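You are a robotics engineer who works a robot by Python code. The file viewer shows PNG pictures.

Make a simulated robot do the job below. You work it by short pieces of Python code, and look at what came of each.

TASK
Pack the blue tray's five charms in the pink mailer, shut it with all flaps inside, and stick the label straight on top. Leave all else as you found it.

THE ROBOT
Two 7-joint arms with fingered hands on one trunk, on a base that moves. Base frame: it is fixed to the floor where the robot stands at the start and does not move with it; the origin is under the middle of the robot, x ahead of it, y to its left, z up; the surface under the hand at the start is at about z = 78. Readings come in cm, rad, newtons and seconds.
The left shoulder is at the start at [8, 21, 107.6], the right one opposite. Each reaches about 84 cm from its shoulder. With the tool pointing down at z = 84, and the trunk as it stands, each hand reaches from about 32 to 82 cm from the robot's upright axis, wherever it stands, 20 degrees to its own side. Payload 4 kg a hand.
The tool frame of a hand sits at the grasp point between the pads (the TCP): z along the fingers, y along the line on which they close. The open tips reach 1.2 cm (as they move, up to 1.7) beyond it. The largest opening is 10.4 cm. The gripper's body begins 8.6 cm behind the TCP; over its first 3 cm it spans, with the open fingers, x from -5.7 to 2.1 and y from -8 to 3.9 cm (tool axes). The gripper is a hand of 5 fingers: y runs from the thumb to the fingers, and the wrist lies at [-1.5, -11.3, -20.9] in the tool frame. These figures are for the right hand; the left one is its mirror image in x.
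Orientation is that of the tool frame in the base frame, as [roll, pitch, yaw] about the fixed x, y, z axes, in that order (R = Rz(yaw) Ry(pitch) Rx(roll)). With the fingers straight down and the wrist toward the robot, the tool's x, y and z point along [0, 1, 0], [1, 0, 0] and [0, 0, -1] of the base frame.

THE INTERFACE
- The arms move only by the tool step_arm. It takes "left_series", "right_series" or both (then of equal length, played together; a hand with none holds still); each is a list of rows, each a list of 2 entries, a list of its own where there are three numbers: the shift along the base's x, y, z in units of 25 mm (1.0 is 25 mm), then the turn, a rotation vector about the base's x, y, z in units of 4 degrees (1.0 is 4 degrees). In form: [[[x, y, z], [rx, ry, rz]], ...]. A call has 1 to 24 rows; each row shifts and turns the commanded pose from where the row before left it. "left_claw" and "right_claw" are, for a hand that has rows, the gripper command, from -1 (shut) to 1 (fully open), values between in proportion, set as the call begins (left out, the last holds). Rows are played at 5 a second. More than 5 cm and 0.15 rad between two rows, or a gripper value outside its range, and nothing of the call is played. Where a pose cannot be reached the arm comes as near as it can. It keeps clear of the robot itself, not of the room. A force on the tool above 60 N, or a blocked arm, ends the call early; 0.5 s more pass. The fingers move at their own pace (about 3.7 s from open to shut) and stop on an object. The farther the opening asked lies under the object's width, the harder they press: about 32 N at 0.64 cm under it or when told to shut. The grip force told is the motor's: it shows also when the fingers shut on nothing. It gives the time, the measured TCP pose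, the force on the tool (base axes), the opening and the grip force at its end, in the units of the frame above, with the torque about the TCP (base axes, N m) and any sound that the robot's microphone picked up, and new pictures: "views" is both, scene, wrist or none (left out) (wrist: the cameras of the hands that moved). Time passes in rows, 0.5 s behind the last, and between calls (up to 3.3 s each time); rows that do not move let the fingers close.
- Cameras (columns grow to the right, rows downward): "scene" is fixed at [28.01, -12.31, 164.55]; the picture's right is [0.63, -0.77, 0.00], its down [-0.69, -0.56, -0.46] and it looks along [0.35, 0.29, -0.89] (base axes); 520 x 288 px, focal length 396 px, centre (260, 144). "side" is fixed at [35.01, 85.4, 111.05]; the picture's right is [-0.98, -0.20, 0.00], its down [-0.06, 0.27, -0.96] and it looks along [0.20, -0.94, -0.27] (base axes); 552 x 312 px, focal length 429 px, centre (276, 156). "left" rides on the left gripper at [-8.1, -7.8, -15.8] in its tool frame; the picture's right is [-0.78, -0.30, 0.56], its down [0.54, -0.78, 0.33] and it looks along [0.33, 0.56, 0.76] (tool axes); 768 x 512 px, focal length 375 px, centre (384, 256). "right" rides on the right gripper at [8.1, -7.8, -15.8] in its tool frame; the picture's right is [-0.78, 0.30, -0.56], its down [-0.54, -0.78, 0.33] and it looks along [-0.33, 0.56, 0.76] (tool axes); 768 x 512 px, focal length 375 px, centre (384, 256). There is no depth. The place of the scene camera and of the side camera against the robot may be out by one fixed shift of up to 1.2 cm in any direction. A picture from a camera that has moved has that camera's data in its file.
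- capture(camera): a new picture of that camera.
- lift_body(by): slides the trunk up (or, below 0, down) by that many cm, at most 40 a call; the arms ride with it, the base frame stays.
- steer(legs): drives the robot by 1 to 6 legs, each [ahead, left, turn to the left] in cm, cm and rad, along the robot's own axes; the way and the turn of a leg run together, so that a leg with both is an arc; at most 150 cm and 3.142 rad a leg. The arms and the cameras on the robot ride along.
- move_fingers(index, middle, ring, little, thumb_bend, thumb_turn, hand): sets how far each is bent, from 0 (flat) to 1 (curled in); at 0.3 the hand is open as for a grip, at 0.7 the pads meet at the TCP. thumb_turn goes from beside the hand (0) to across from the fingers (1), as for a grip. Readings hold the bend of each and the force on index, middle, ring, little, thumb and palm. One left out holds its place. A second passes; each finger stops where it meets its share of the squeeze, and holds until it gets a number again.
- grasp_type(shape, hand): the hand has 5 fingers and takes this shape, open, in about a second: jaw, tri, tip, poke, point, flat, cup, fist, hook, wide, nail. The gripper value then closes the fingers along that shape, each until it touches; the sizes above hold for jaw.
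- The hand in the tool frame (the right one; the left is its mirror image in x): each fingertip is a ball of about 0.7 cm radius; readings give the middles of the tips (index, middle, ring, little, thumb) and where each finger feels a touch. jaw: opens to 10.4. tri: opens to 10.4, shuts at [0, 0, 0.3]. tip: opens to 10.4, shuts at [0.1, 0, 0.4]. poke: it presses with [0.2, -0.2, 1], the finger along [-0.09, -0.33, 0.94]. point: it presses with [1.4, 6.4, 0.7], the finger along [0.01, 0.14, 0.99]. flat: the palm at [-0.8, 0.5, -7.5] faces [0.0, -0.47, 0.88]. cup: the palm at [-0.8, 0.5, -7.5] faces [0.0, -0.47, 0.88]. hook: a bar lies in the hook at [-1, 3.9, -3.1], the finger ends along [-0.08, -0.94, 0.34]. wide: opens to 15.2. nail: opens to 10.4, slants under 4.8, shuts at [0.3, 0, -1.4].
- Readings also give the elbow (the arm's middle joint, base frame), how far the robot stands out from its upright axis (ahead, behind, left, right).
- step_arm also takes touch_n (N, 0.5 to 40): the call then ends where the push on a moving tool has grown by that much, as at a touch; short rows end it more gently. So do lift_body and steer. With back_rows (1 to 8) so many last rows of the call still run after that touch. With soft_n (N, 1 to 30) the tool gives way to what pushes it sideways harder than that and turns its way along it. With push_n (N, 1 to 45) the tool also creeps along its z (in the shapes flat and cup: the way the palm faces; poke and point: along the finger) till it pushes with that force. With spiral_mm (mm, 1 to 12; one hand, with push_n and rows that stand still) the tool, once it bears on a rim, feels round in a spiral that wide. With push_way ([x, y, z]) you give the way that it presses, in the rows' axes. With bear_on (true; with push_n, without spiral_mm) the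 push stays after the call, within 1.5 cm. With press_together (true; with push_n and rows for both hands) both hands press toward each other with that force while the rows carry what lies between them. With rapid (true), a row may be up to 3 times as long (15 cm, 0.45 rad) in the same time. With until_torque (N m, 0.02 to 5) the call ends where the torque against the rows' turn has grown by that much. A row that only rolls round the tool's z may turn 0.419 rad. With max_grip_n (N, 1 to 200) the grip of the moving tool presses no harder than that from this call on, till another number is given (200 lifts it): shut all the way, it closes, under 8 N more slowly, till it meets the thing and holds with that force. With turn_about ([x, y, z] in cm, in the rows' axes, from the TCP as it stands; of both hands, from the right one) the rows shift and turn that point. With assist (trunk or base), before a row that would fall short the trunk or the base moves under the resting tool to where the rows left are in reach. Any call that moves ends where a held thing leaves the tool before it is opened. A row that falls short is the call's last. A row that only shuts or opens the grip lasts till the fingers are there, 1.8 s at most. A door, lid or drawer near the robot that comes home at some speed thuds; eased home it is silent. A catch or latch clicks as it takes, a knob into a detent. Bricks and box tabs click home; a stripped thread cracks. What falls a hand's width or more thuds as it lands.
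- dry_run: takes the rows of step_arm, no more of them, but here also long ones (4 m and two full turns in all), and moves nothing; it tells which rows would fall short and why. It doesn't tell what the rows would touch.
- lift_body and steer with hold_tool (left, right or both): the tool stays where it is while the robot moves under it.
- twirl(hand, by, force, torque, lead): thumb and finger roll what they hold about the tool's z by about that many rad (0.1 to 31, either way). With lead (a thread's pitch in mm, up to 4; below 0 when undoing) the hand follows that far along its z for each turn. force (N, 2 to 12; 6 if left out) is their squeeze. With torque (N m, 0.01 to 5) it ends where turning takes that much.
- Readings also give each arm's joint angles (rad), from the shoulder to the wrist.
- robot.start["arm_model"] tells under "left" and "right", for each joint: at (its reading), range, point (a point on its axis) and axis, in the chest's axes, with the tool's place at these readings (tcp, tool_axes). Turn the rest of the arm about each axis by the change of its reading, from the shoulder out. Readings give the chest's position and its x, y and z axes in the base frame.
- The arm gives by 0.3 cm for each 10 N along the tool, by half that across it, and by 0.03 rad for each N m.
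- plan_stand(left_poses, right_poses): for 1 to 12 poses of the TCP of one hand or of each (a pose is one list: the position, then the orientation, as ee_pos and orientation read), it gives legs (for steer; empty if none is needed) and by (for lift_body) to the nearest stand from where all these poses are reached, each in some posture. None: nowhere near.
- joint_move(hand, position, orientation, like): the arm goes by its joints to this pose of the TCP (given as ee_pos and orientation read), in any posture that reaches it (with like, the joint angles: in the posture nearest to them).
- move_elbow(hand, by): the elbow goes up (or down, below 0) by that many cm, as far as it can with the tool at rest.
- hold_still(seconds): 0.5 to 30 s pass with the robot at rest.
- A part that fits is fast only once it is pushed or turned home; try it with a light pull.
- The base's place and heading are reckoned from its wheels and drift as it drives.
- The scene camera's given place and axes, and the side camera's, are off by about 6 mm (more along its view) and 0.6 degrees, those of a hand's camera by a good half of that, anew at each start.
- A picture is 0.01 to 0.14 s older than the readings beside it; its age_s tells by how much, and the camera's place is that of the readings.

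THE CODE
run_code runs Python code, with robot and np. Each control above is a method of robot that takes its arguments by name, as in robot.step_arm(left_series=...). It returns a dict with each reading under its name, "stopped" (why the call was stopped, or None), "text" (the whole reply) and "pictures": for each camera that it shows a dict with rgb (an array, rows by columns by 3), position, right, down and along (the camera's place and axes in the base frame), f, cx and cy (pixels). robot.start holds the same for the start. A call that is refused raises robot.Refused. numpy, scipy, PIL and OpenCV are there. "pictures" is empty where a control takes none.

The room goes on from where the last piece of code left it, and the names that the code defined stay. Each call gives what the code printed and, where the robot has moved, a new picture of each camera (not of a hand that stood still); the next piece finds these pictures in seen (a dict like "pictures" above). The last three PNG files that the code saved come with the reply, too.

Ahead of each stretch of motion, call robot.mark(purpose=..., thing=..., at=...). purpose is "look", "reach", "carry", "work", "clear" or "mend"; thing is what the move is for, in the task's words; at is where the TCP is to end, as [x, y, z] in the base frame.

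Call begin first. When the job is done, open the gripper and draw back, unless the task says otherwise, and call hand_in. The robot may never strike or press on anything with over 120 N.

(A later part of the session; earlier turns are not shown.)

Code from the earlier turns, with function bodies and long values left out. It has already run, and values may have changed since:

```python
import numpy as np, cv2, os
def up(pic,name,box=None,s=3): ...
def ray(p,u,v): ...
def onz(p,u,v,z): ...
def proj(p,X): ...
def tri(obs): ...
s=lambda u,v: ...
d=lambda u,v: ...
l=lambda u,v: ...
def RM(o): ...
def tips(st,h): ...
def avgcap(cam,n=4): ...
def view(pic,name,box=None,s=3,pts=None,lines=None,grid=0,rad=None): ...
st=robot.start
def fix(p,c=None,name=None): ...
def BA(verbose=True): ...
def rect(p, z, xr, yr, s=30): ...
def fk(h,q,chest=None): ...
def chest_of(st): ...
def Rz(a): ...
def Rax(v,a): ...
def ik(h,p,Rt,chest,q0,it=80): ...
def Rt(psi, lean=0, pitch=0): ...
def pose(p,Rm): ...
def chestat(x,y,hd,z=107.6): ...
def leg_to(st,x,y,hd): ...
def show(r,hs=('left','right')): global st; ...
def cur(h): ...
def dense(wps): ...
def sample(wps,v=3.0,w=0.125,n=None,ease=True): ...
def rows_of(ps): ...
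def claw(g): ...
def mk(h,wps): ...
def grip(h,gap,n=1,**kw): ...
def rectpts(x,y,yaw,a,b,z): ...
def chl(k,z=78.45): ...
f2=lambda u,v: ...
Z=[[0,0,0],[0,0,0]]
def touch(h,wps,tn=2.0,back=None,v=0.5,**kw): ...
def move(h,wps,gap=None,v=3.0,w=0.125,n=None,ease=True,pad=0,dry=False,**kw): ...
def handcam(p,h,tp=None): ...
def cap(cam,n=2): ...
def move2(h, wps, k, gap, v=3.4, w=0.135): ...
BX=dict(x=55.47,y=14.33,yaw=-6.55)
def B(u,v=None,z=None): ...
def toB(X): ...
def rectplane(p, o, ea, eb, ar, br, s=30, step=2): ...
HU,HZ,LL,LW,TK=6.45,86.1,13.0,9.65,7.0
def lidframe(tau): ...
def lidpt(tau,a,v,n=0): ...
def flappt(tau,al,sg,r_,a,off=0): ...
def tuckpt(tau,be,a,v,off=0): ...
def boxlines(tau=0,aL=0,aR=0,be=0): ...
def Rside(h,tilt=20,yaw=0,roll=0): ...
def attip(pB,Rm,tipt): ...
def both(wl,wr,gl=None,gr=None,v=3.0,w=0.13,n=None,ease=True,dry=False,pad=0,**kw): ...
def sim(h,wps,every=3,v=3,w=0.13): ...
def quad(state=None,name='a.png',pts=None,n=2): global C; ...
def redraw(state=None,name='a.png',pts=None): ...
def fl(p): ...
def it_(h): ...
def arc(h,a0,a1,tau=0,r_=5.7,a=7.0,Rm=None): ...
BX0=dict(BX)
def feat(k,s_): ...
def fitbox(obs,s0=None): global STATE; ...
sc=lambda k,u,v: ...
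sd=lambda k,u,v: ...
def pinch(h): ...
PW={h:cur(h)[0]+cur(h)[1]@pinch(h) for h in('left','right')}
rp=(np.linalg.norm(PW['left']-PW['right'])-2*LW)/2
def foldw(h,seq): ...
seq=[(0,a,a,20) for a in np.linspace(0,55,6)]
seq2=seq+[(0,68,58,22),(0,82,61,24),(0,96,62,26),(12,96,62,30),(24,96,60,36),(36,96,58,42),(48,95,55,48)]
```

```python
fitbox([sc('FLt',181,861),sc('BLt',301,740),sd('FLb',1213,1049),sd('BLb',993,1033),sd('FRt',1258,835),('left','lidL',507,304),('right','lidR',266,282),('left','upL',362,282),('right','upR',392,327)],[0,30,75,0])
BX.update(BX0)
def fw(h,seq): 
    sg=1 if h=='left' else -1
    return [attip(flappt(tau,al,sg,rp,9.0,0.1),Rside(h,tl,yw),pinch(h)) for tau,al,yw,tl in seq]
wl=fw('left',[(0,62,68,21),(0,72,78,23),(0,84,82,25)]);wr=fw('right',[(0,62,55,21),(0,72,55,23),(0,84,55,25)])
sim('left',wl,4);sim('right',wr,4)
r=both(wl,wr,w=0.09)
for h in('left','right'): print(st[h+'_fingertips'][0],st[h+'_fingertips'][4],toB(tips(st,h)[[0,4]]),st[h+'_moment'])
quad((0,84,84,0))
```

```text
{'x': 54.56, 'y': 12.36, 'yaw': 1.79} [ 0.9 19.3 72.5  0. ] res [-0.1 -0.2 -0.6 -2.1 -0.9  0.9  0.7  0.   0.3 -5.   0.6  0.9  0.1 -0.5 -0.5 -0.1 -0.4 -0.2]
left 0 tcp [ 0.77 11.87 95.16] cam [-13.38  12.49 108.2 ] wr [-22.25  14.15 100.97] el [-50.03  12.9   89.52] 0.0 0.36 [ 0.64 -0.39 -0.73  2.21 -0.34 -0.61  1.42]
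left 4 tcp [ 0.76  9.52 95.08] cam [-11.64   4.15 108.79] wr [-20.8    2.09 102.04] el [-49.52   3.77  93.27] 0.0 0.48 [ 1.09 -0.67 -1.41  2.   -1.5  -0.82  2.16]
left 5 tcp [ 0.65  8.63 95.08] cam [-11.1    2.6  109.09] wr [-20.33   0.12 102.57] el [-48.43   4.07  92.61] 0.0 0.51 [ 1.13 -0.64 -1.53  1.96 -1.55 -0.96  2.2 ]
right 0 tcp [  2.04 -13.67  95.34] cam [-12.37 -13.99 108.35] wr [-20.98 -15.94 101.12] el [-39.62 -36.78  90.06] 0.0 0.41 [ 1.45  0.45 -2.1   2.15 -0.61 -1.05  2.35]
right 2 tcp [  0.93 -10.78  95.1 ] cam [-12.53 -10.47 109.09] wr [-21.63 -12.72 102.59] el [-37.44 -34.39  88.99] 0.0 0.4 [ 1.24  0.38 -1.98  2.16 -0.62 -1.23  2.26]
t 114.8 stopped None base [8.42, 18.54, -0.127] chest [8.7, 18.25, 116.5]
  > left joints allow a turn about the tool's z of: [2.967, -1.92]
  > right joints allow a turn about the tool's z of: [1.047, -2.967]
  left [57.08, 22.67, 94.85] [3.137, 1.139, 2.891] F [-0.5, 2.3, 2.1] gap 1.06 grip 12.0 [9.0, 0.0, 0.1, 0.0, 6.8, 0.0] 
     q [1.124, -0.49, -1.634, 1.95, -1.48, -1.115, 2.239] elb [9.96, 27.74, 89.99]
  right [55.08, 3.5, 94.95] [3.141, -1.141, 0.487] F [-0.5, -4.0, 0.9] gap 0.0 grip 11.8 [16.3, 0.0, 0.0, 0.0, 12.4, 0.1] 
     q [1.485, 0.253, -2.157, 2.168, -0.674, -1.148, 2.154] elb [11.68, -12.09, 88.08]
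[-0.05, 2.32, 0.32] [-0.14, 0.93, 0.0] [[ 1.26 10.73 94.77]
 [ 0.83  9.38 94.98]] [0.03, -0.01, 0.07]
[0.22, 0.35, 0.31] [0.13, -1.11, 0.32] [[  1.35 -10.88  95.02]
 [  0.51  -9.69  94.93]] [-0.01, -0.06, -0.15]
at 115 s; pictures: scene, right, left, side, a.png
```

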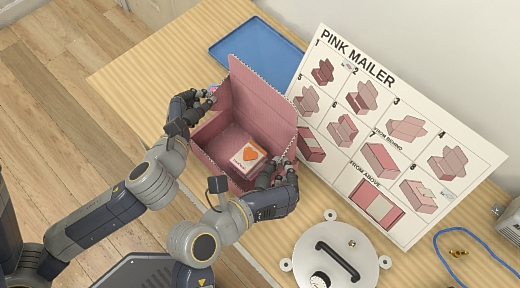

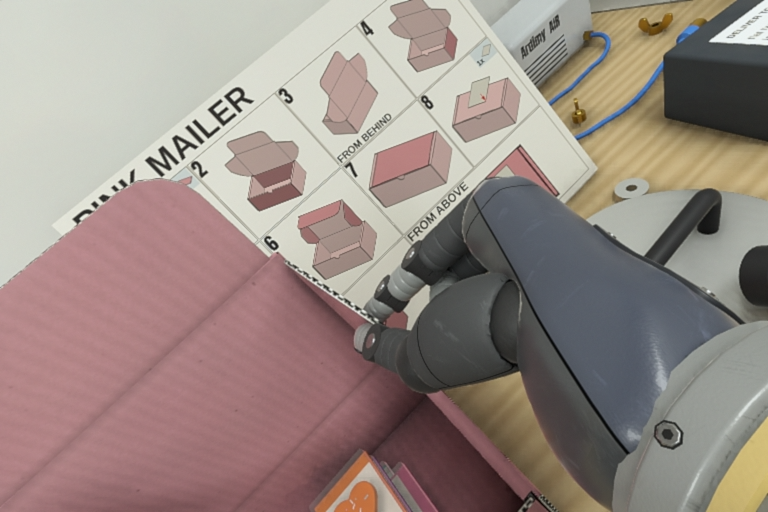

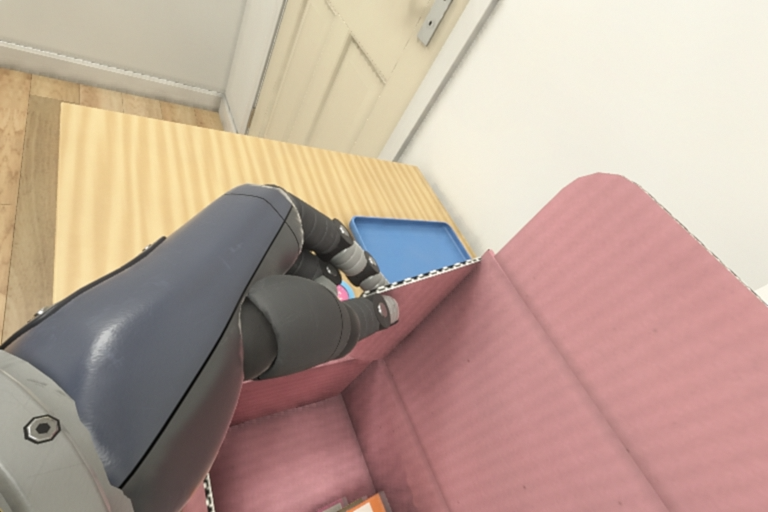

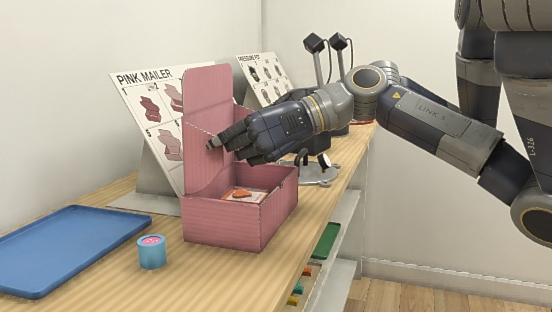

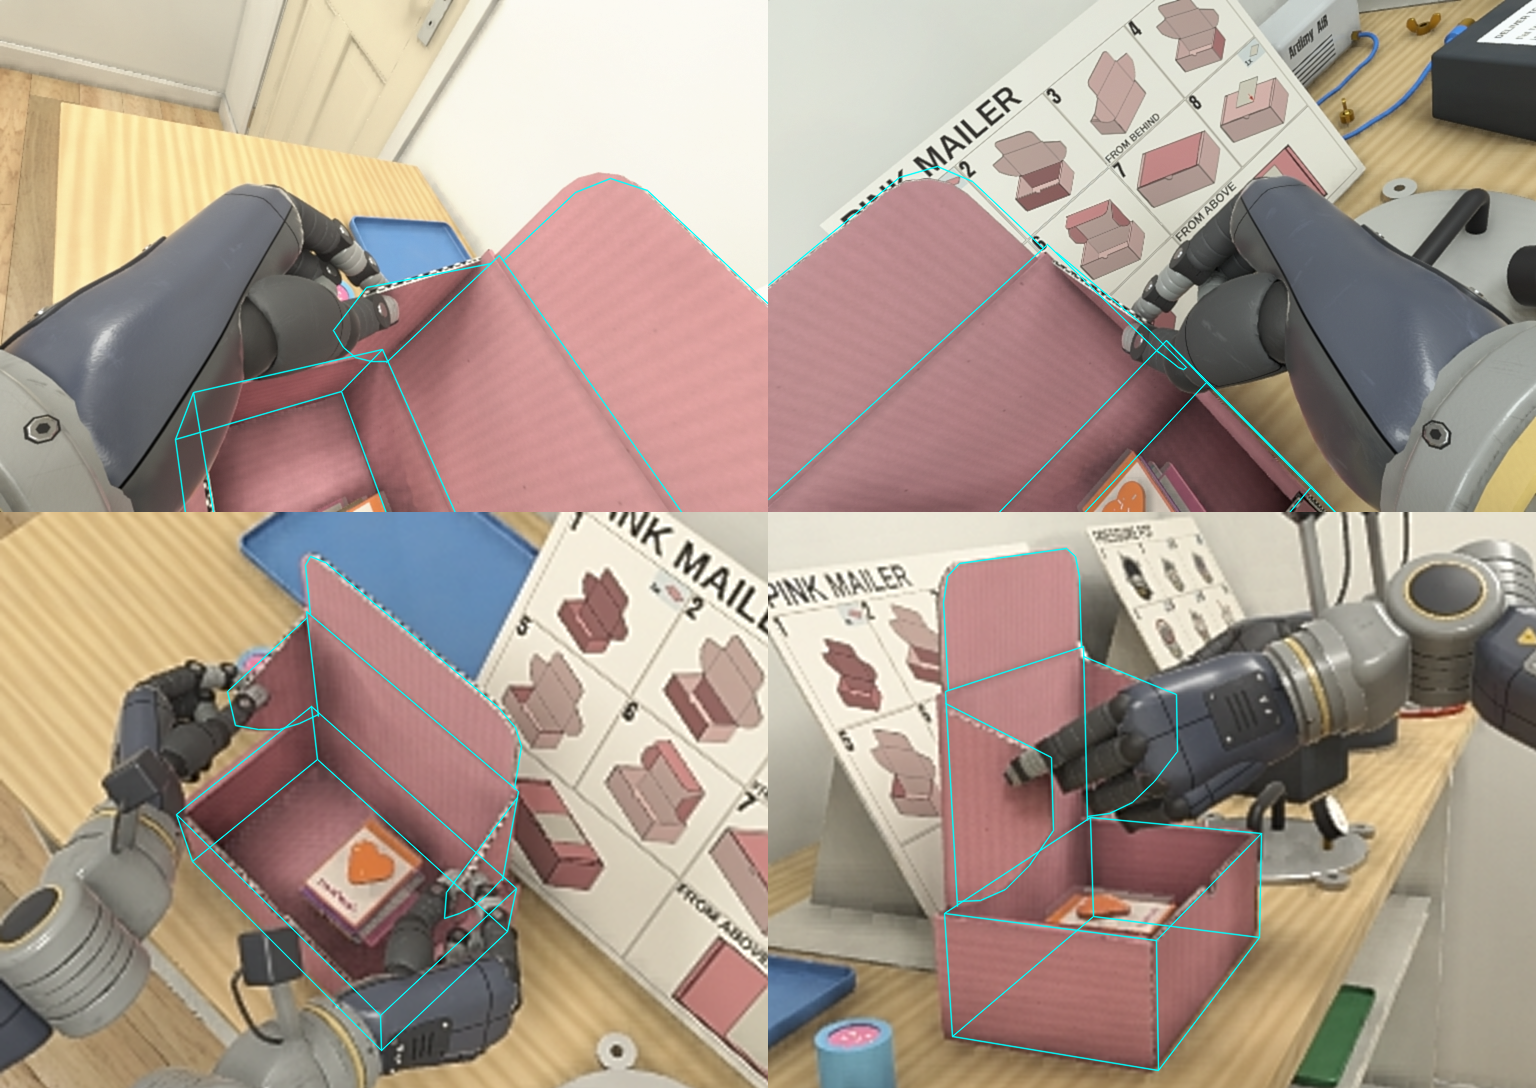

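```python
robot.mark(purpose='work',thing='side flaps of the pink mailer',at=fl(B(flappt(44,94,1,rp,9))))
wl=fw('left',[(3,91,73,27),(15,94,65,29)]);wr=fw('right',[(3,91,58,27),(15,94,60,29)])
r=both(wl,wr,w=0.07,v=0.9)
for h in('left','right'): print(st[h+'_fingertips'][0],st[h+'_fingertips'][4],toB(tips(st,h)[[0,4]]),st[h+'_moment'])
quad((15,94,94,0))
```

```text
t 116.6 stopped None base [8.42, 18.54, -0.127] chest [8.68, 18.3, 116.55]
  > left joints allow a turn about the tool's z of: [6.283, -1.571]
  > right joints allow a turn about the tool's z of: [1.396, -2.793]
  left [54.47, 22.7, 93.77] [3.13, 1.068, 2.585] F [1.1, 4.3, 4.5] gap 1.03 grip 12.3 [11.8, 0.1, 0.0, 0.0, 8.2, 0.0] 
     q [0.668, -0.428, -1.145, 2.169, -1.077, -0.949, 1.909] elb [7.18, 33.06, 89.83]
  right [53.08, 4.57, 93.63] [3.14, -1.067, 0.413] F [-0.8, -5.1, 0.0] gap 0.0 grip 12.4 [18.6, 0.1, 0.0, 0.0, 13.6, 0.1] 
     q [1.421, 0.204, -2.224, 2.161, -0.798, -1.337, 2.187] elb [12.54, -11.14, 87.57]
[-0.01, 2.46, 0.39] [-0.14, 0.93, 0.0] [[-0.6  10.29 93.6 ]
 [-1.5   9.02 93.9 ]] [0.12, -0.05, 0.22]
[0.22, 0.35, 0.31] [0.03, -1.13, 0.3] [[ -0.76 -10.08  93.67]
 [ -1.59  -8.85  93.51]] [0.0, -0.15, -0.2]
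at 117 s; pictures: scene, right, left, side, a.png
```

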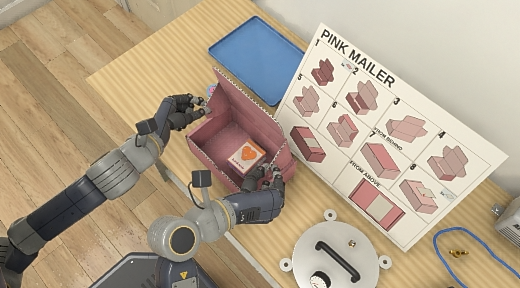

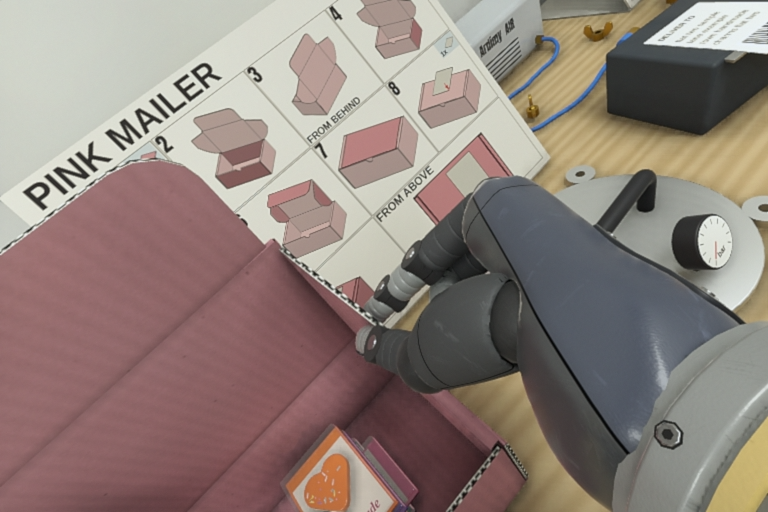

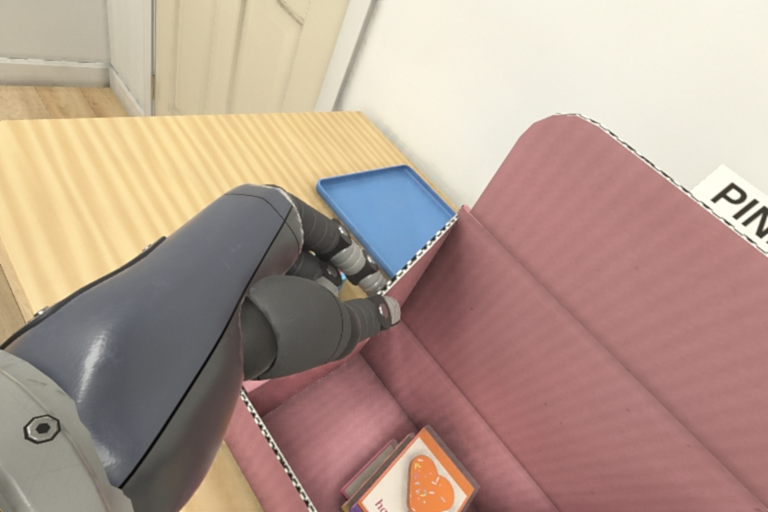

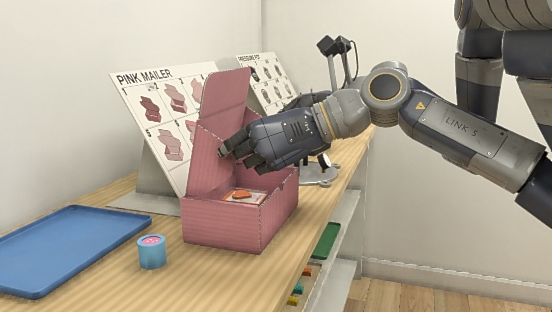

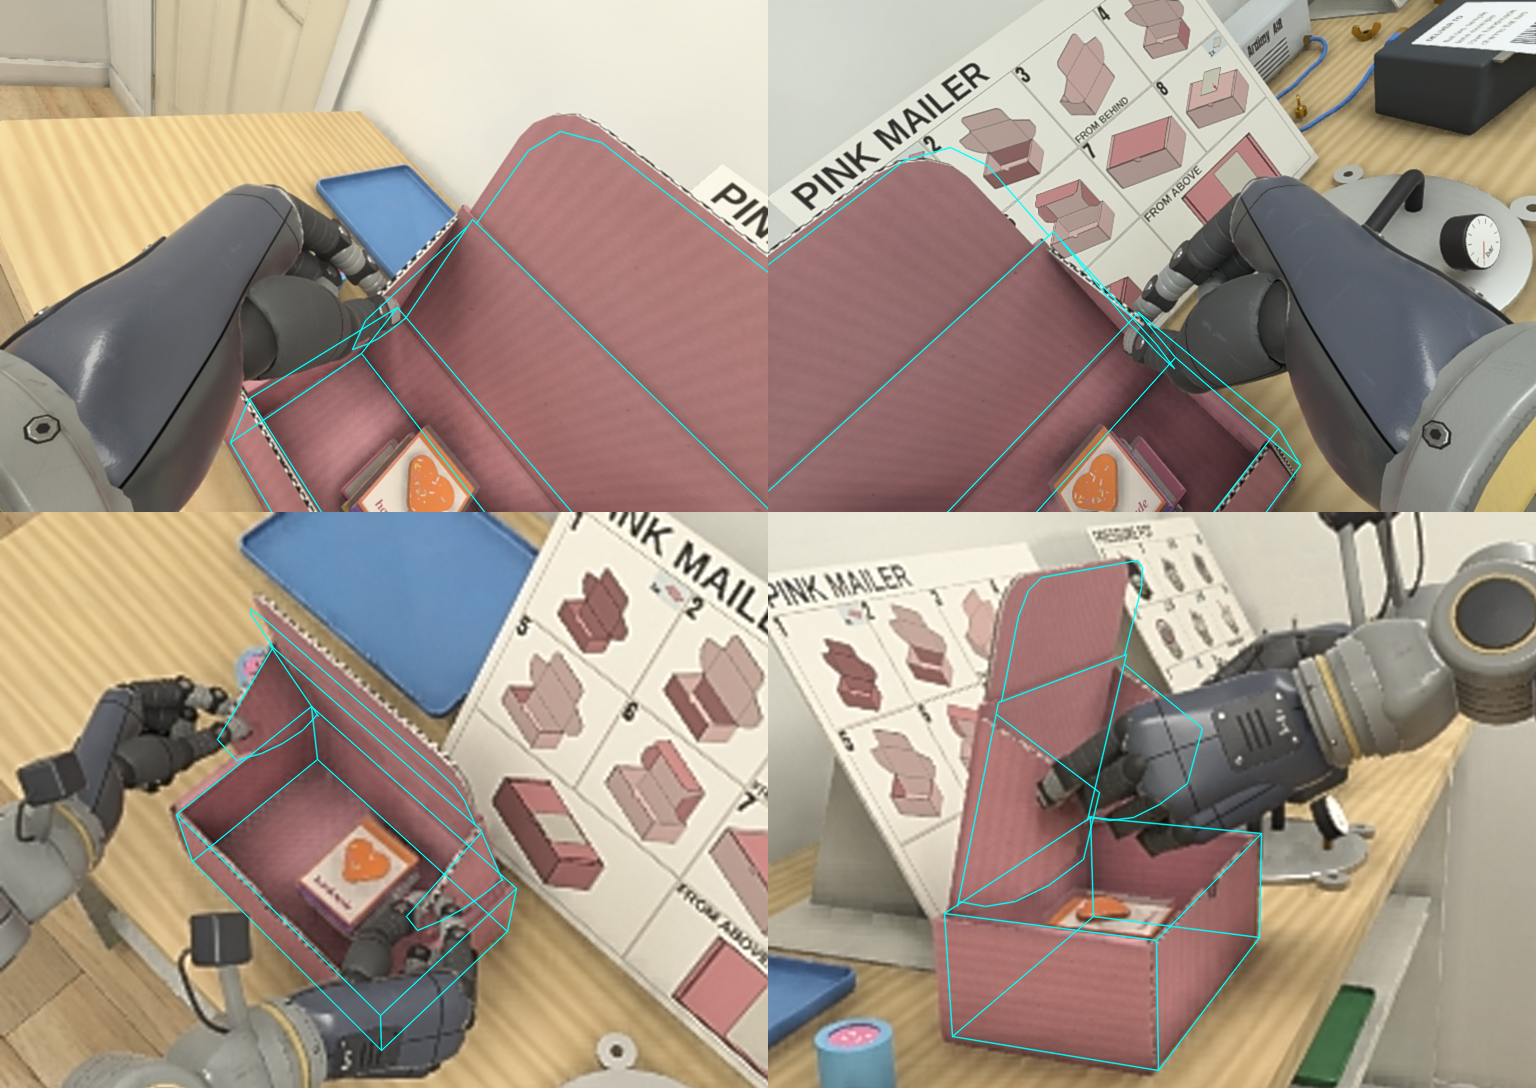

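```python
wl=fw('left',[(20,95,60,31),(30,95,58,34)]);wr=fw('right',[(20,95,66,31),(30,95,67,34)])
wl=[(p+[0,0,0.2],Rm) for p,Rm in wl];wr=[(p+[0,0,0.1],Rm) for p,Rm in wr]
sim('left',wl,9);sim('right',wr,9)
r=both(wl,wr,w=0.06,v=0.8)
for h in('left','right'): print(st[h+'_fingertips'][0],st[h+'_fingertips'][4],toB(tips(st,h)[[0,4]]),st[h+'_moment'])
quad((30,94,94,0))
view(C['side'],'b.png',(160,100,320,260),6);view(C['scene'],'c.png',(170,90,310,220),7)
```

```text
left 0 tcp [-1.95  8.2  93.77] cam [-14.11   5.34 108.42] wr [-24.02   5.83 102.48] el [-50.34  12.66  89.61] 0.0 0.4 [ 0.68 -0.43 -1.15  2.17 -1.07 -0.95  1.9 ]
left 2 tcp [-3.84  7.94 91.42] cam [-15.06   5.98 106.94] wr [-25.28   7.96 101.88] el [-52.67  13.15  90.6 ] 0.0 0.34 [ 0.55 -0.49 -0.94  2.22 -0.87 -0.88  1.68]
right 0 tcp [-1.26 -9.97 93.63] cam [-13.81  -8.02 108.31] wr [-23.43  -9.7  102.41] el [-37.9  -31.71  87.9 ] 0.0 0.41 [ 1.2   0.28 -2.05  2.15 -0.76 -1.4   2.25]
right 2 tcp [-2.92 -9.76 91.34] cam [-13.88  -5.75 106.85] wr [-24.08  -6.41 101.79] el [-37.87 -28.76  87.13] 0.0 0.43 [ 1.01  0.18 -1.94  2.08 -0.87 -1.58  2.26]
t 118.3 stopped None base [8.42, 18.54, -0.127] chest [8.61, 18.34, 116.61]
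  > left joints allow a turn about the tool's z of: [3.316, -1.571]
  > right joints allow a turn about the tool's z of: [1.571, -2.793]
  left [52.5, 22.68, 91.36] [-3.137, 0.973, 2.473] F [-1.4, 4.6, 5.2] gap 1.13 grip 11.9 [14.6, 0.1, 0.0, 0.0, 10.0, 0.0] 
     q [0.541, -0.487, -0.944, 2.225, -0.88, -0.881, 1.682] elb [4.96, 33.5, 90.62]
  right [51.32, 5.07, 91.36] [-3.131, -0.976, 0.279] F [-0.6, -2.8, 1.5] gap 0.07 grip 11.8 [15.0, 0.1, 0.0, 0.1, 11.9, 0.1] 
     q [1.307, 0.106, -2.196, 2.094, -0.92, -1.522, 2.208] elb [12.78, -8.08, 86.87]
[-0.16, 2.56, 0.37] [-0.22, 0.63, 0.15] [[-2.21  9.92 91.28]
 [-3.36  8.36 91.46]] [0.15, -0.22, 0.3]
[0.3, 0.18, 0.45] [0.06, -1.14, 0.33] [[-2.5  -9.63 91.36]
 [-3.23 -8.5  91.23]] [-0.02, -0.14, -0.1]
at 118 s; pictures: scene, right, left, side, a.png, b.png, c.png
```

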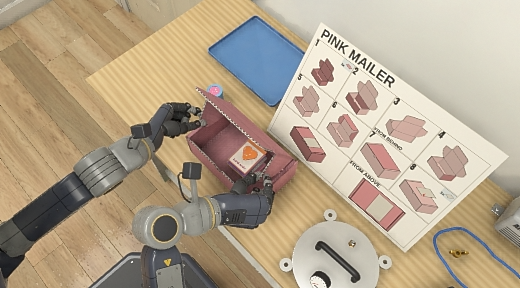

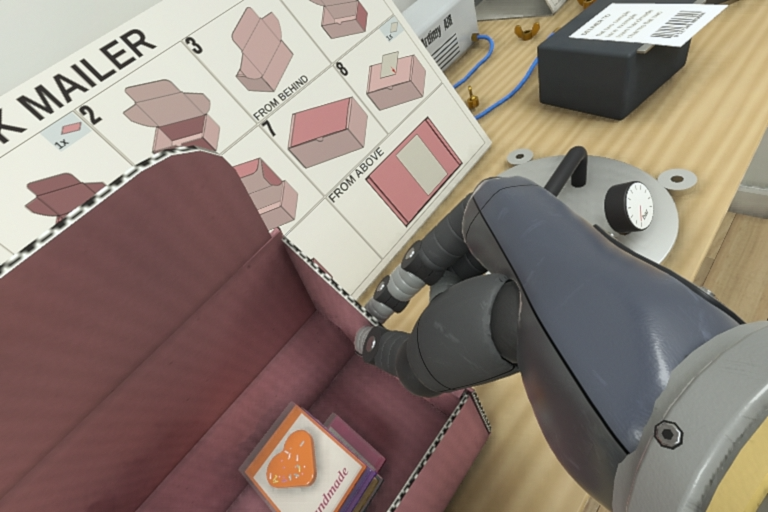

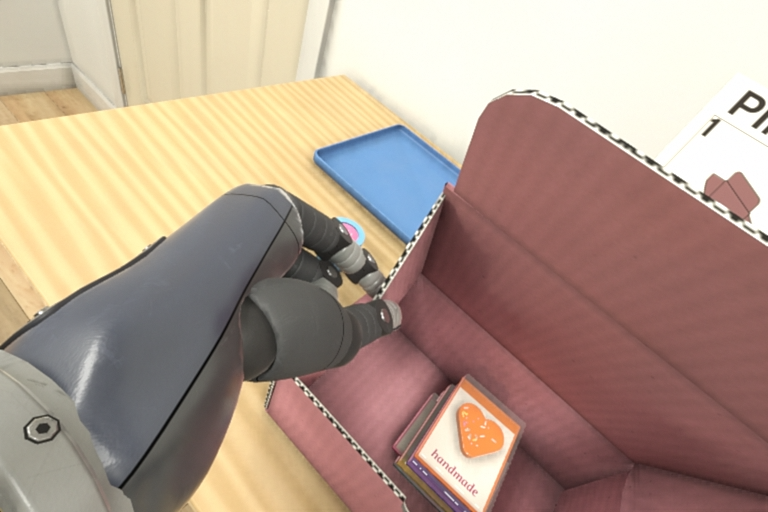

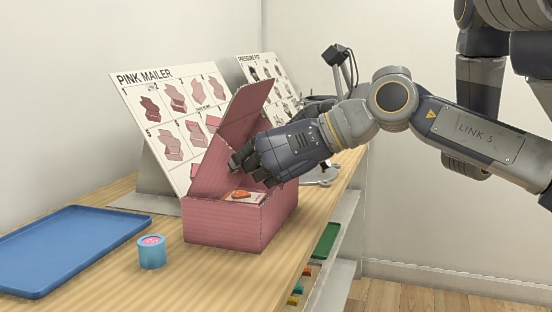

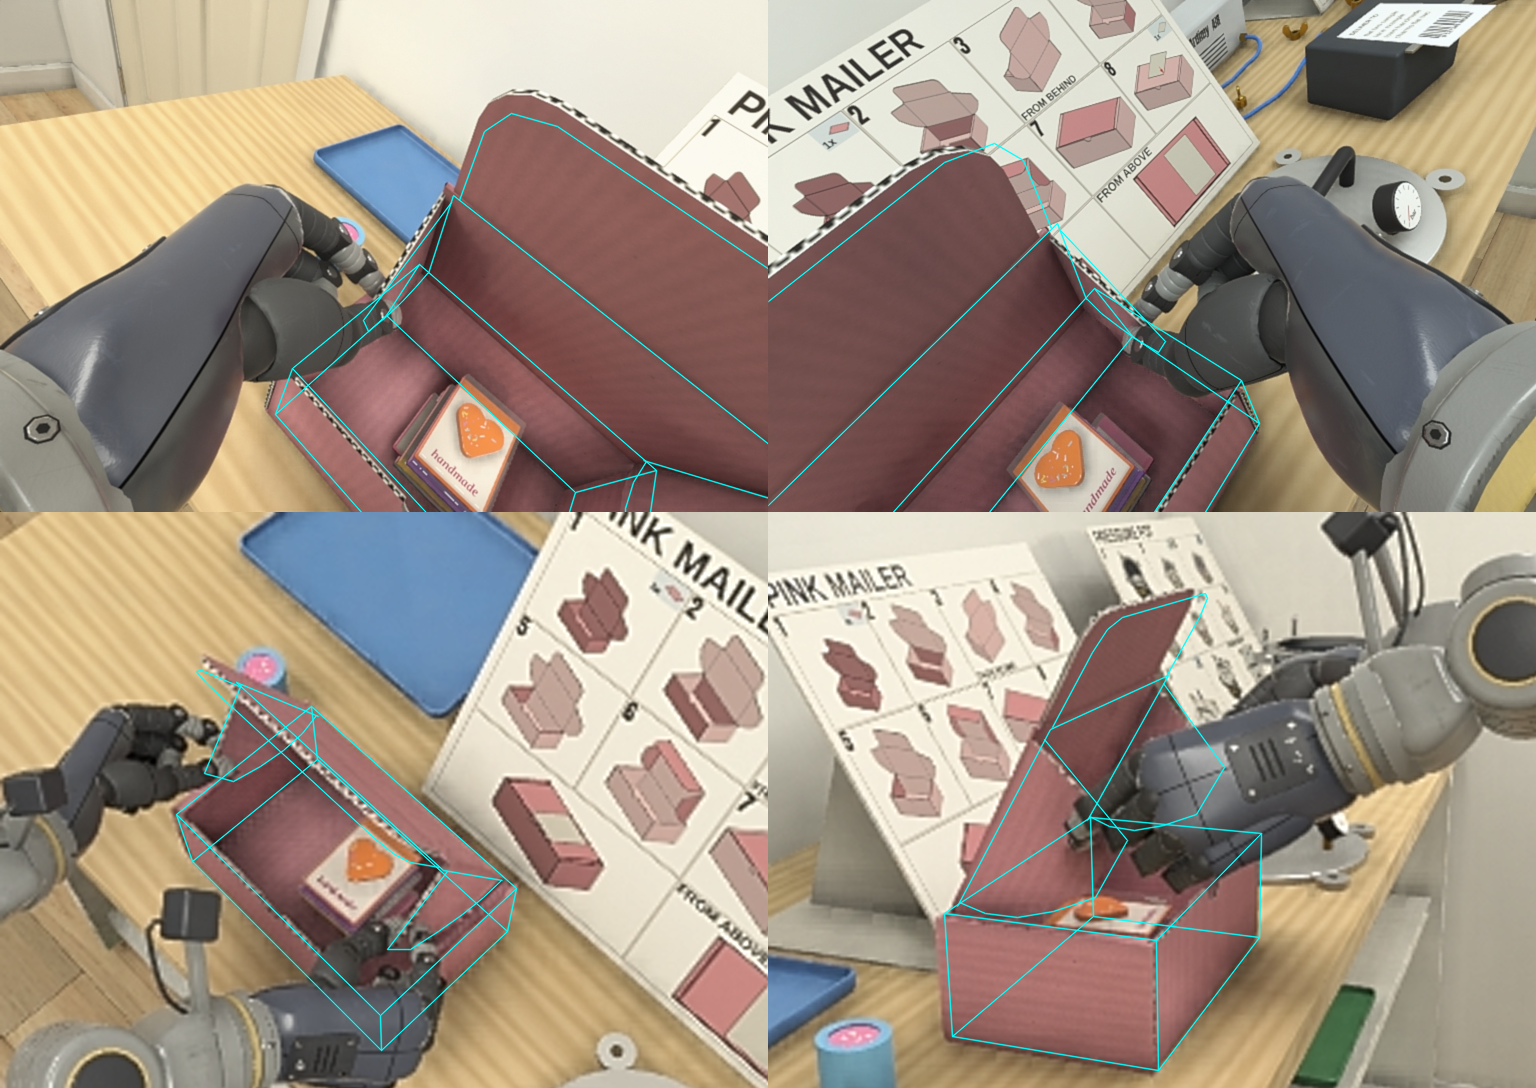

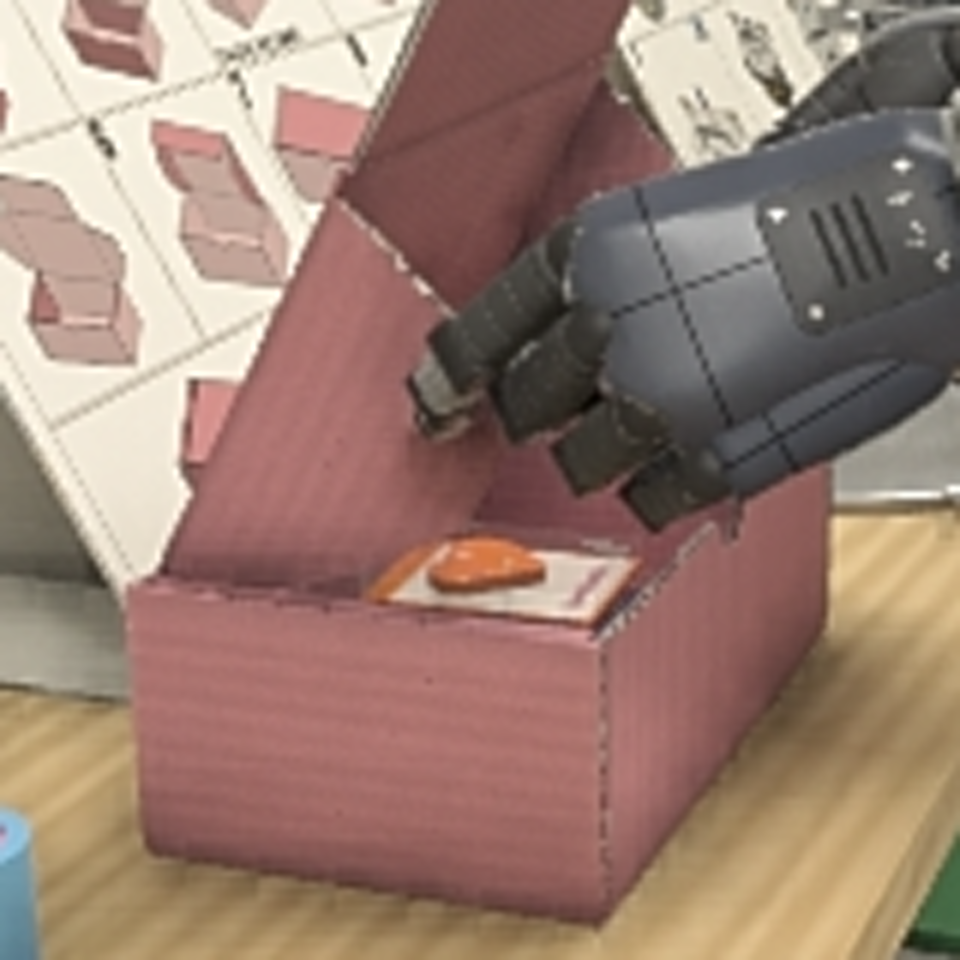

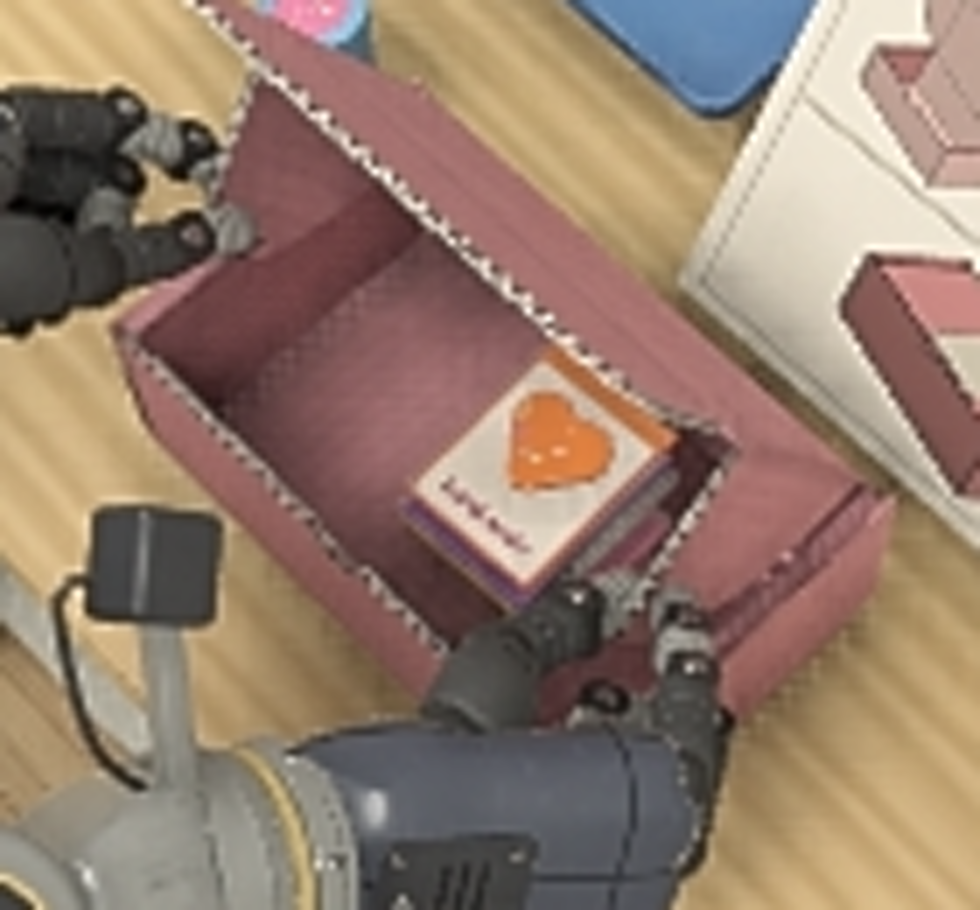

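```python
RLAB=C['right']
wl=fw('left',[(38,94,60,37),(46,93,61,40)]);wr=fw('right',[(38,94,65,37),(46,93,63,40)])
wl=[(p+[0,0.3,0.3],Rm) for p,Rm in wl];wr=[(p+[0,0.3,0.1],Rm) for p,Rm in wr]
r=both(wl,wr,w=0.06,v=0.9)
for h in('left','right'): print(st[h+'_fingertips'][0],st[h+'_fingertips'][4],toB(tips(st,h)[[0,4]]),st[h+'_moment'])
quad((45,93,93,0))
```

```text
t 119.6 stopped None base [8.42, 18.54, -0.127] chest [8.7, 18.21, 116.61]
  > left joints allow a turn about the tool's z of: [3.316, -1.745]
  > right joints allow a turn about the tool's z of: [1.571, -2.618]
  left [51.56, 23.2, 88.61] [-3.141, 0.88, 2.518] F [0.0, 1.8, 3.1] gap 1.04 grip 12.0 [10.5, 0.0, 0.1, 0.0, 8.1, 0.1] 
     q [0.529, -0.497, -0.958, 2.178, -0.974, -0.956, 1.738] elb [4.39, 33.71, 90.92]
  right [50.47, 4.93, 88.83] [3.134, -0.877, 0.363] F [-1.3, -3.5, 2.5] gap 0.08 grip 12.2 [15.9, 0.1, 0.0, 0.0, 12.8, 0.0] 
     q [1.306, 0.197, -2.22, 2.098, -0.803, -1.545, 2.183] elb [13.27, -11.03, 87.76]
[-0.18, 2.42, 0.4] [-0.12, 0.71, 0.02] [[-3.35 10.27 88.49]
 [-4.47  8.94 88.69]] [0.11, -0.13, 0.17]
[0.32, 0.14, 0.29] [0.11, -1.32, 0.28] [[-3.45 -9.84 88.89]
 [-4.24 -8.6  88.73]] [-0.01, -0.14, -0.17]
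at 120 s; pictures: scene, right, left, side, a.png
```

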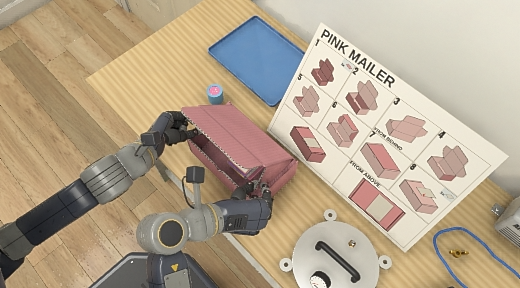

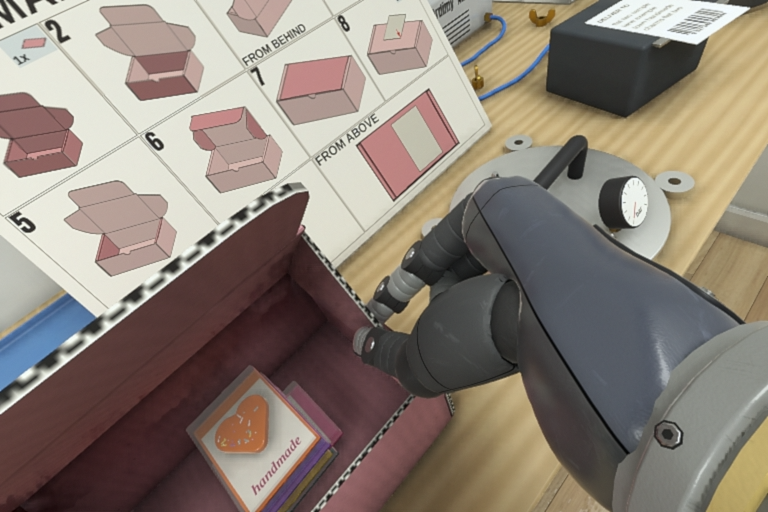

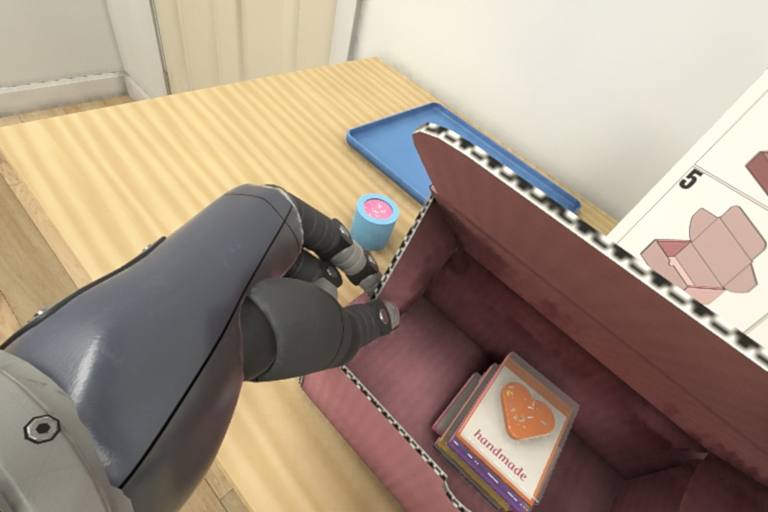

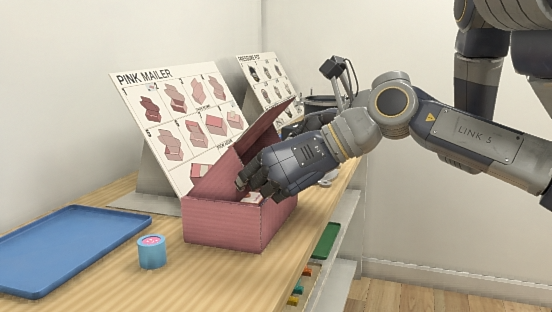

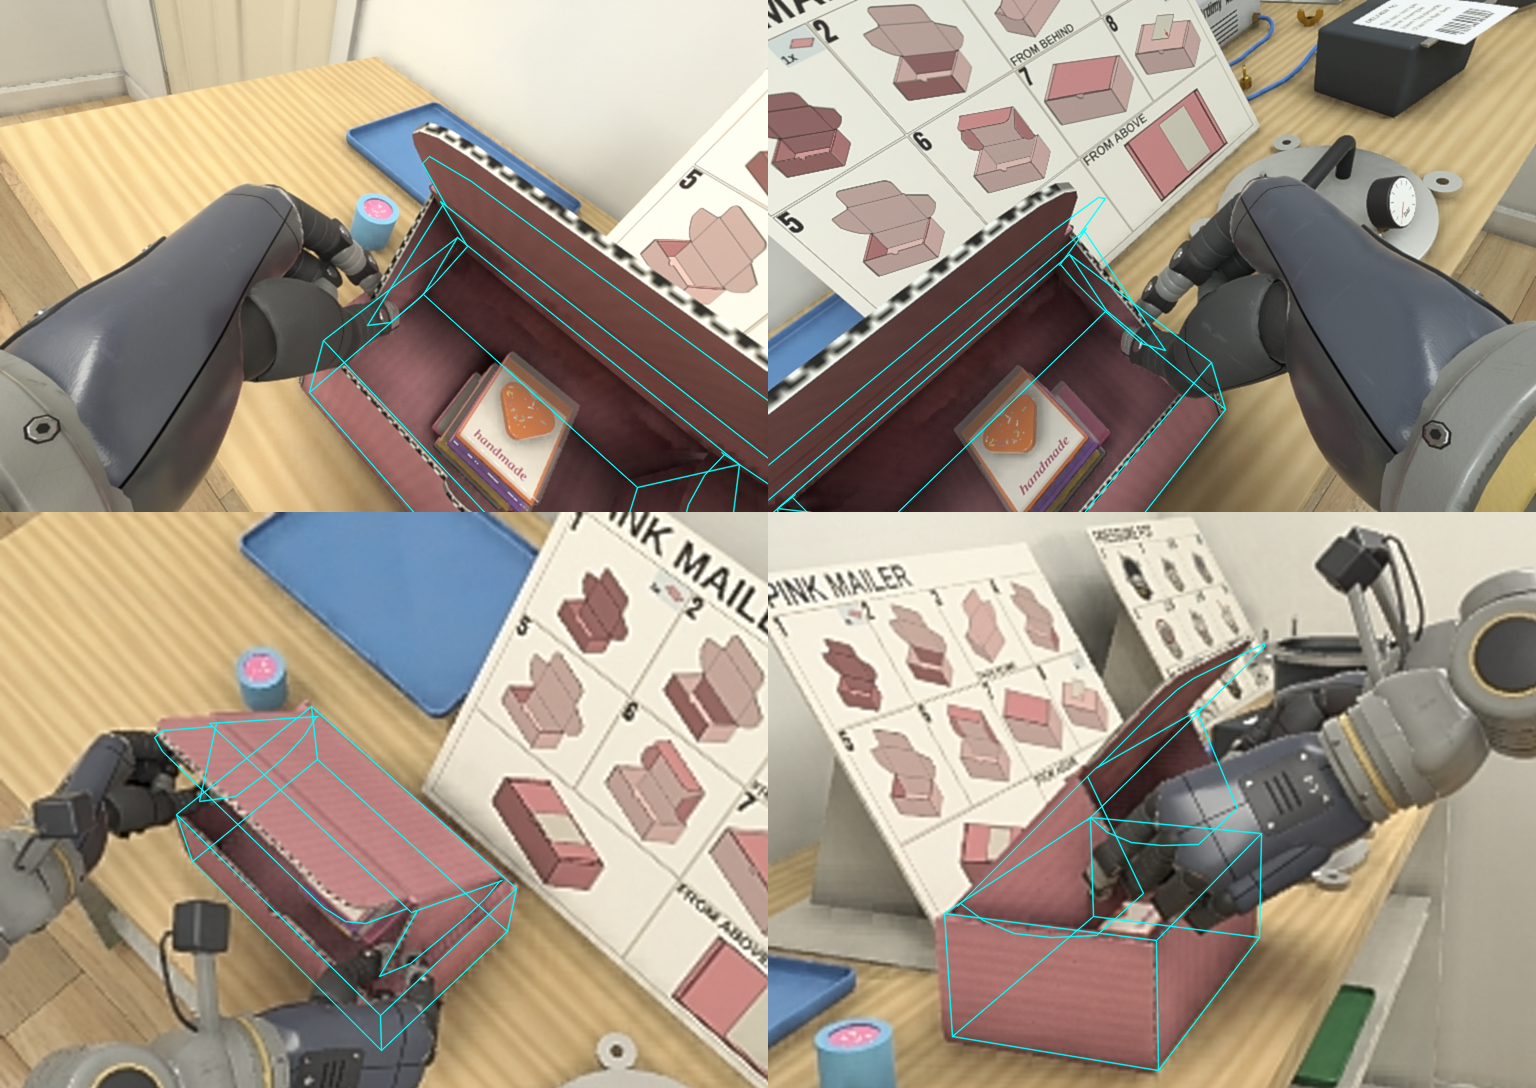

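```python
robot.mark(purpose='clear',thing='side flaps of the pink mailer',at=fl(cur('left')[0]))
r=robot.step_arm(left_series=[Z],right_series=[Z],left_claw=claw(5),right_claw=claw(4));show(r)
for h in('left','right'): print(st[h+'_fingertips'][0],st[h+'_fingertips'][4],toB(tips(st,h)[[0,4]]),st[h+'_moment'])
BX['y']+=0.55;BX['x']+=0.15
quad((35,90,90,0))
```

```text
t 122.0 stopped None base [8.42, 18.54, -0.127] chest [8.78, 18.27, 116.6]
  > left joints allow a turn about the tool's z of: [3.316, -1.745]
  > right joints allow a turn about the tool's z of: [1.571, -2.618]
  left [51.64, 23.13, 88.44] [-3.131, 0.873, 2.519] F [-0.1, -0.6, -0.1] gap 5.82 grip 0.0 [0.1, 0.0, 0.1, 0.2, 0.1, 0.1] 
     q [0.531, -0.496, -0.958, 2.175, -0.962, -0.96, 1.731] elb [4.39, 33.71, 90.92]
  right [50.52, 5.02, 88.88] [3.131, -0.883, 0.36] F [0.0, 0.0, -0.5] gap 4.3 grip 0.0 [0.0, 0.0, 0.1, 0.0, 0.0, 0.1] 
     q [1.302, 0.201, -2.22, 2.098, -0.81, -1.545, 2.196] elb [13.69, -10.86, 87.62]
[0.03, 3.81, 0.49] [0.02, -3.38, 0.29] [[-2.62 11.44 88.08]
 [-6.3   5.26 88.26]] [-0.03, 0.01, 0.01]
[-0.02, 2.73, 0.35] [0.0, -2.98, 0.28] [[ -2.4  -12.14  88.66]
 [ -5.    -7.06  88.68]] [0.02, 0.0, 0.01]
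at 122 s; pictures: scene, right, left, side, a.png
```

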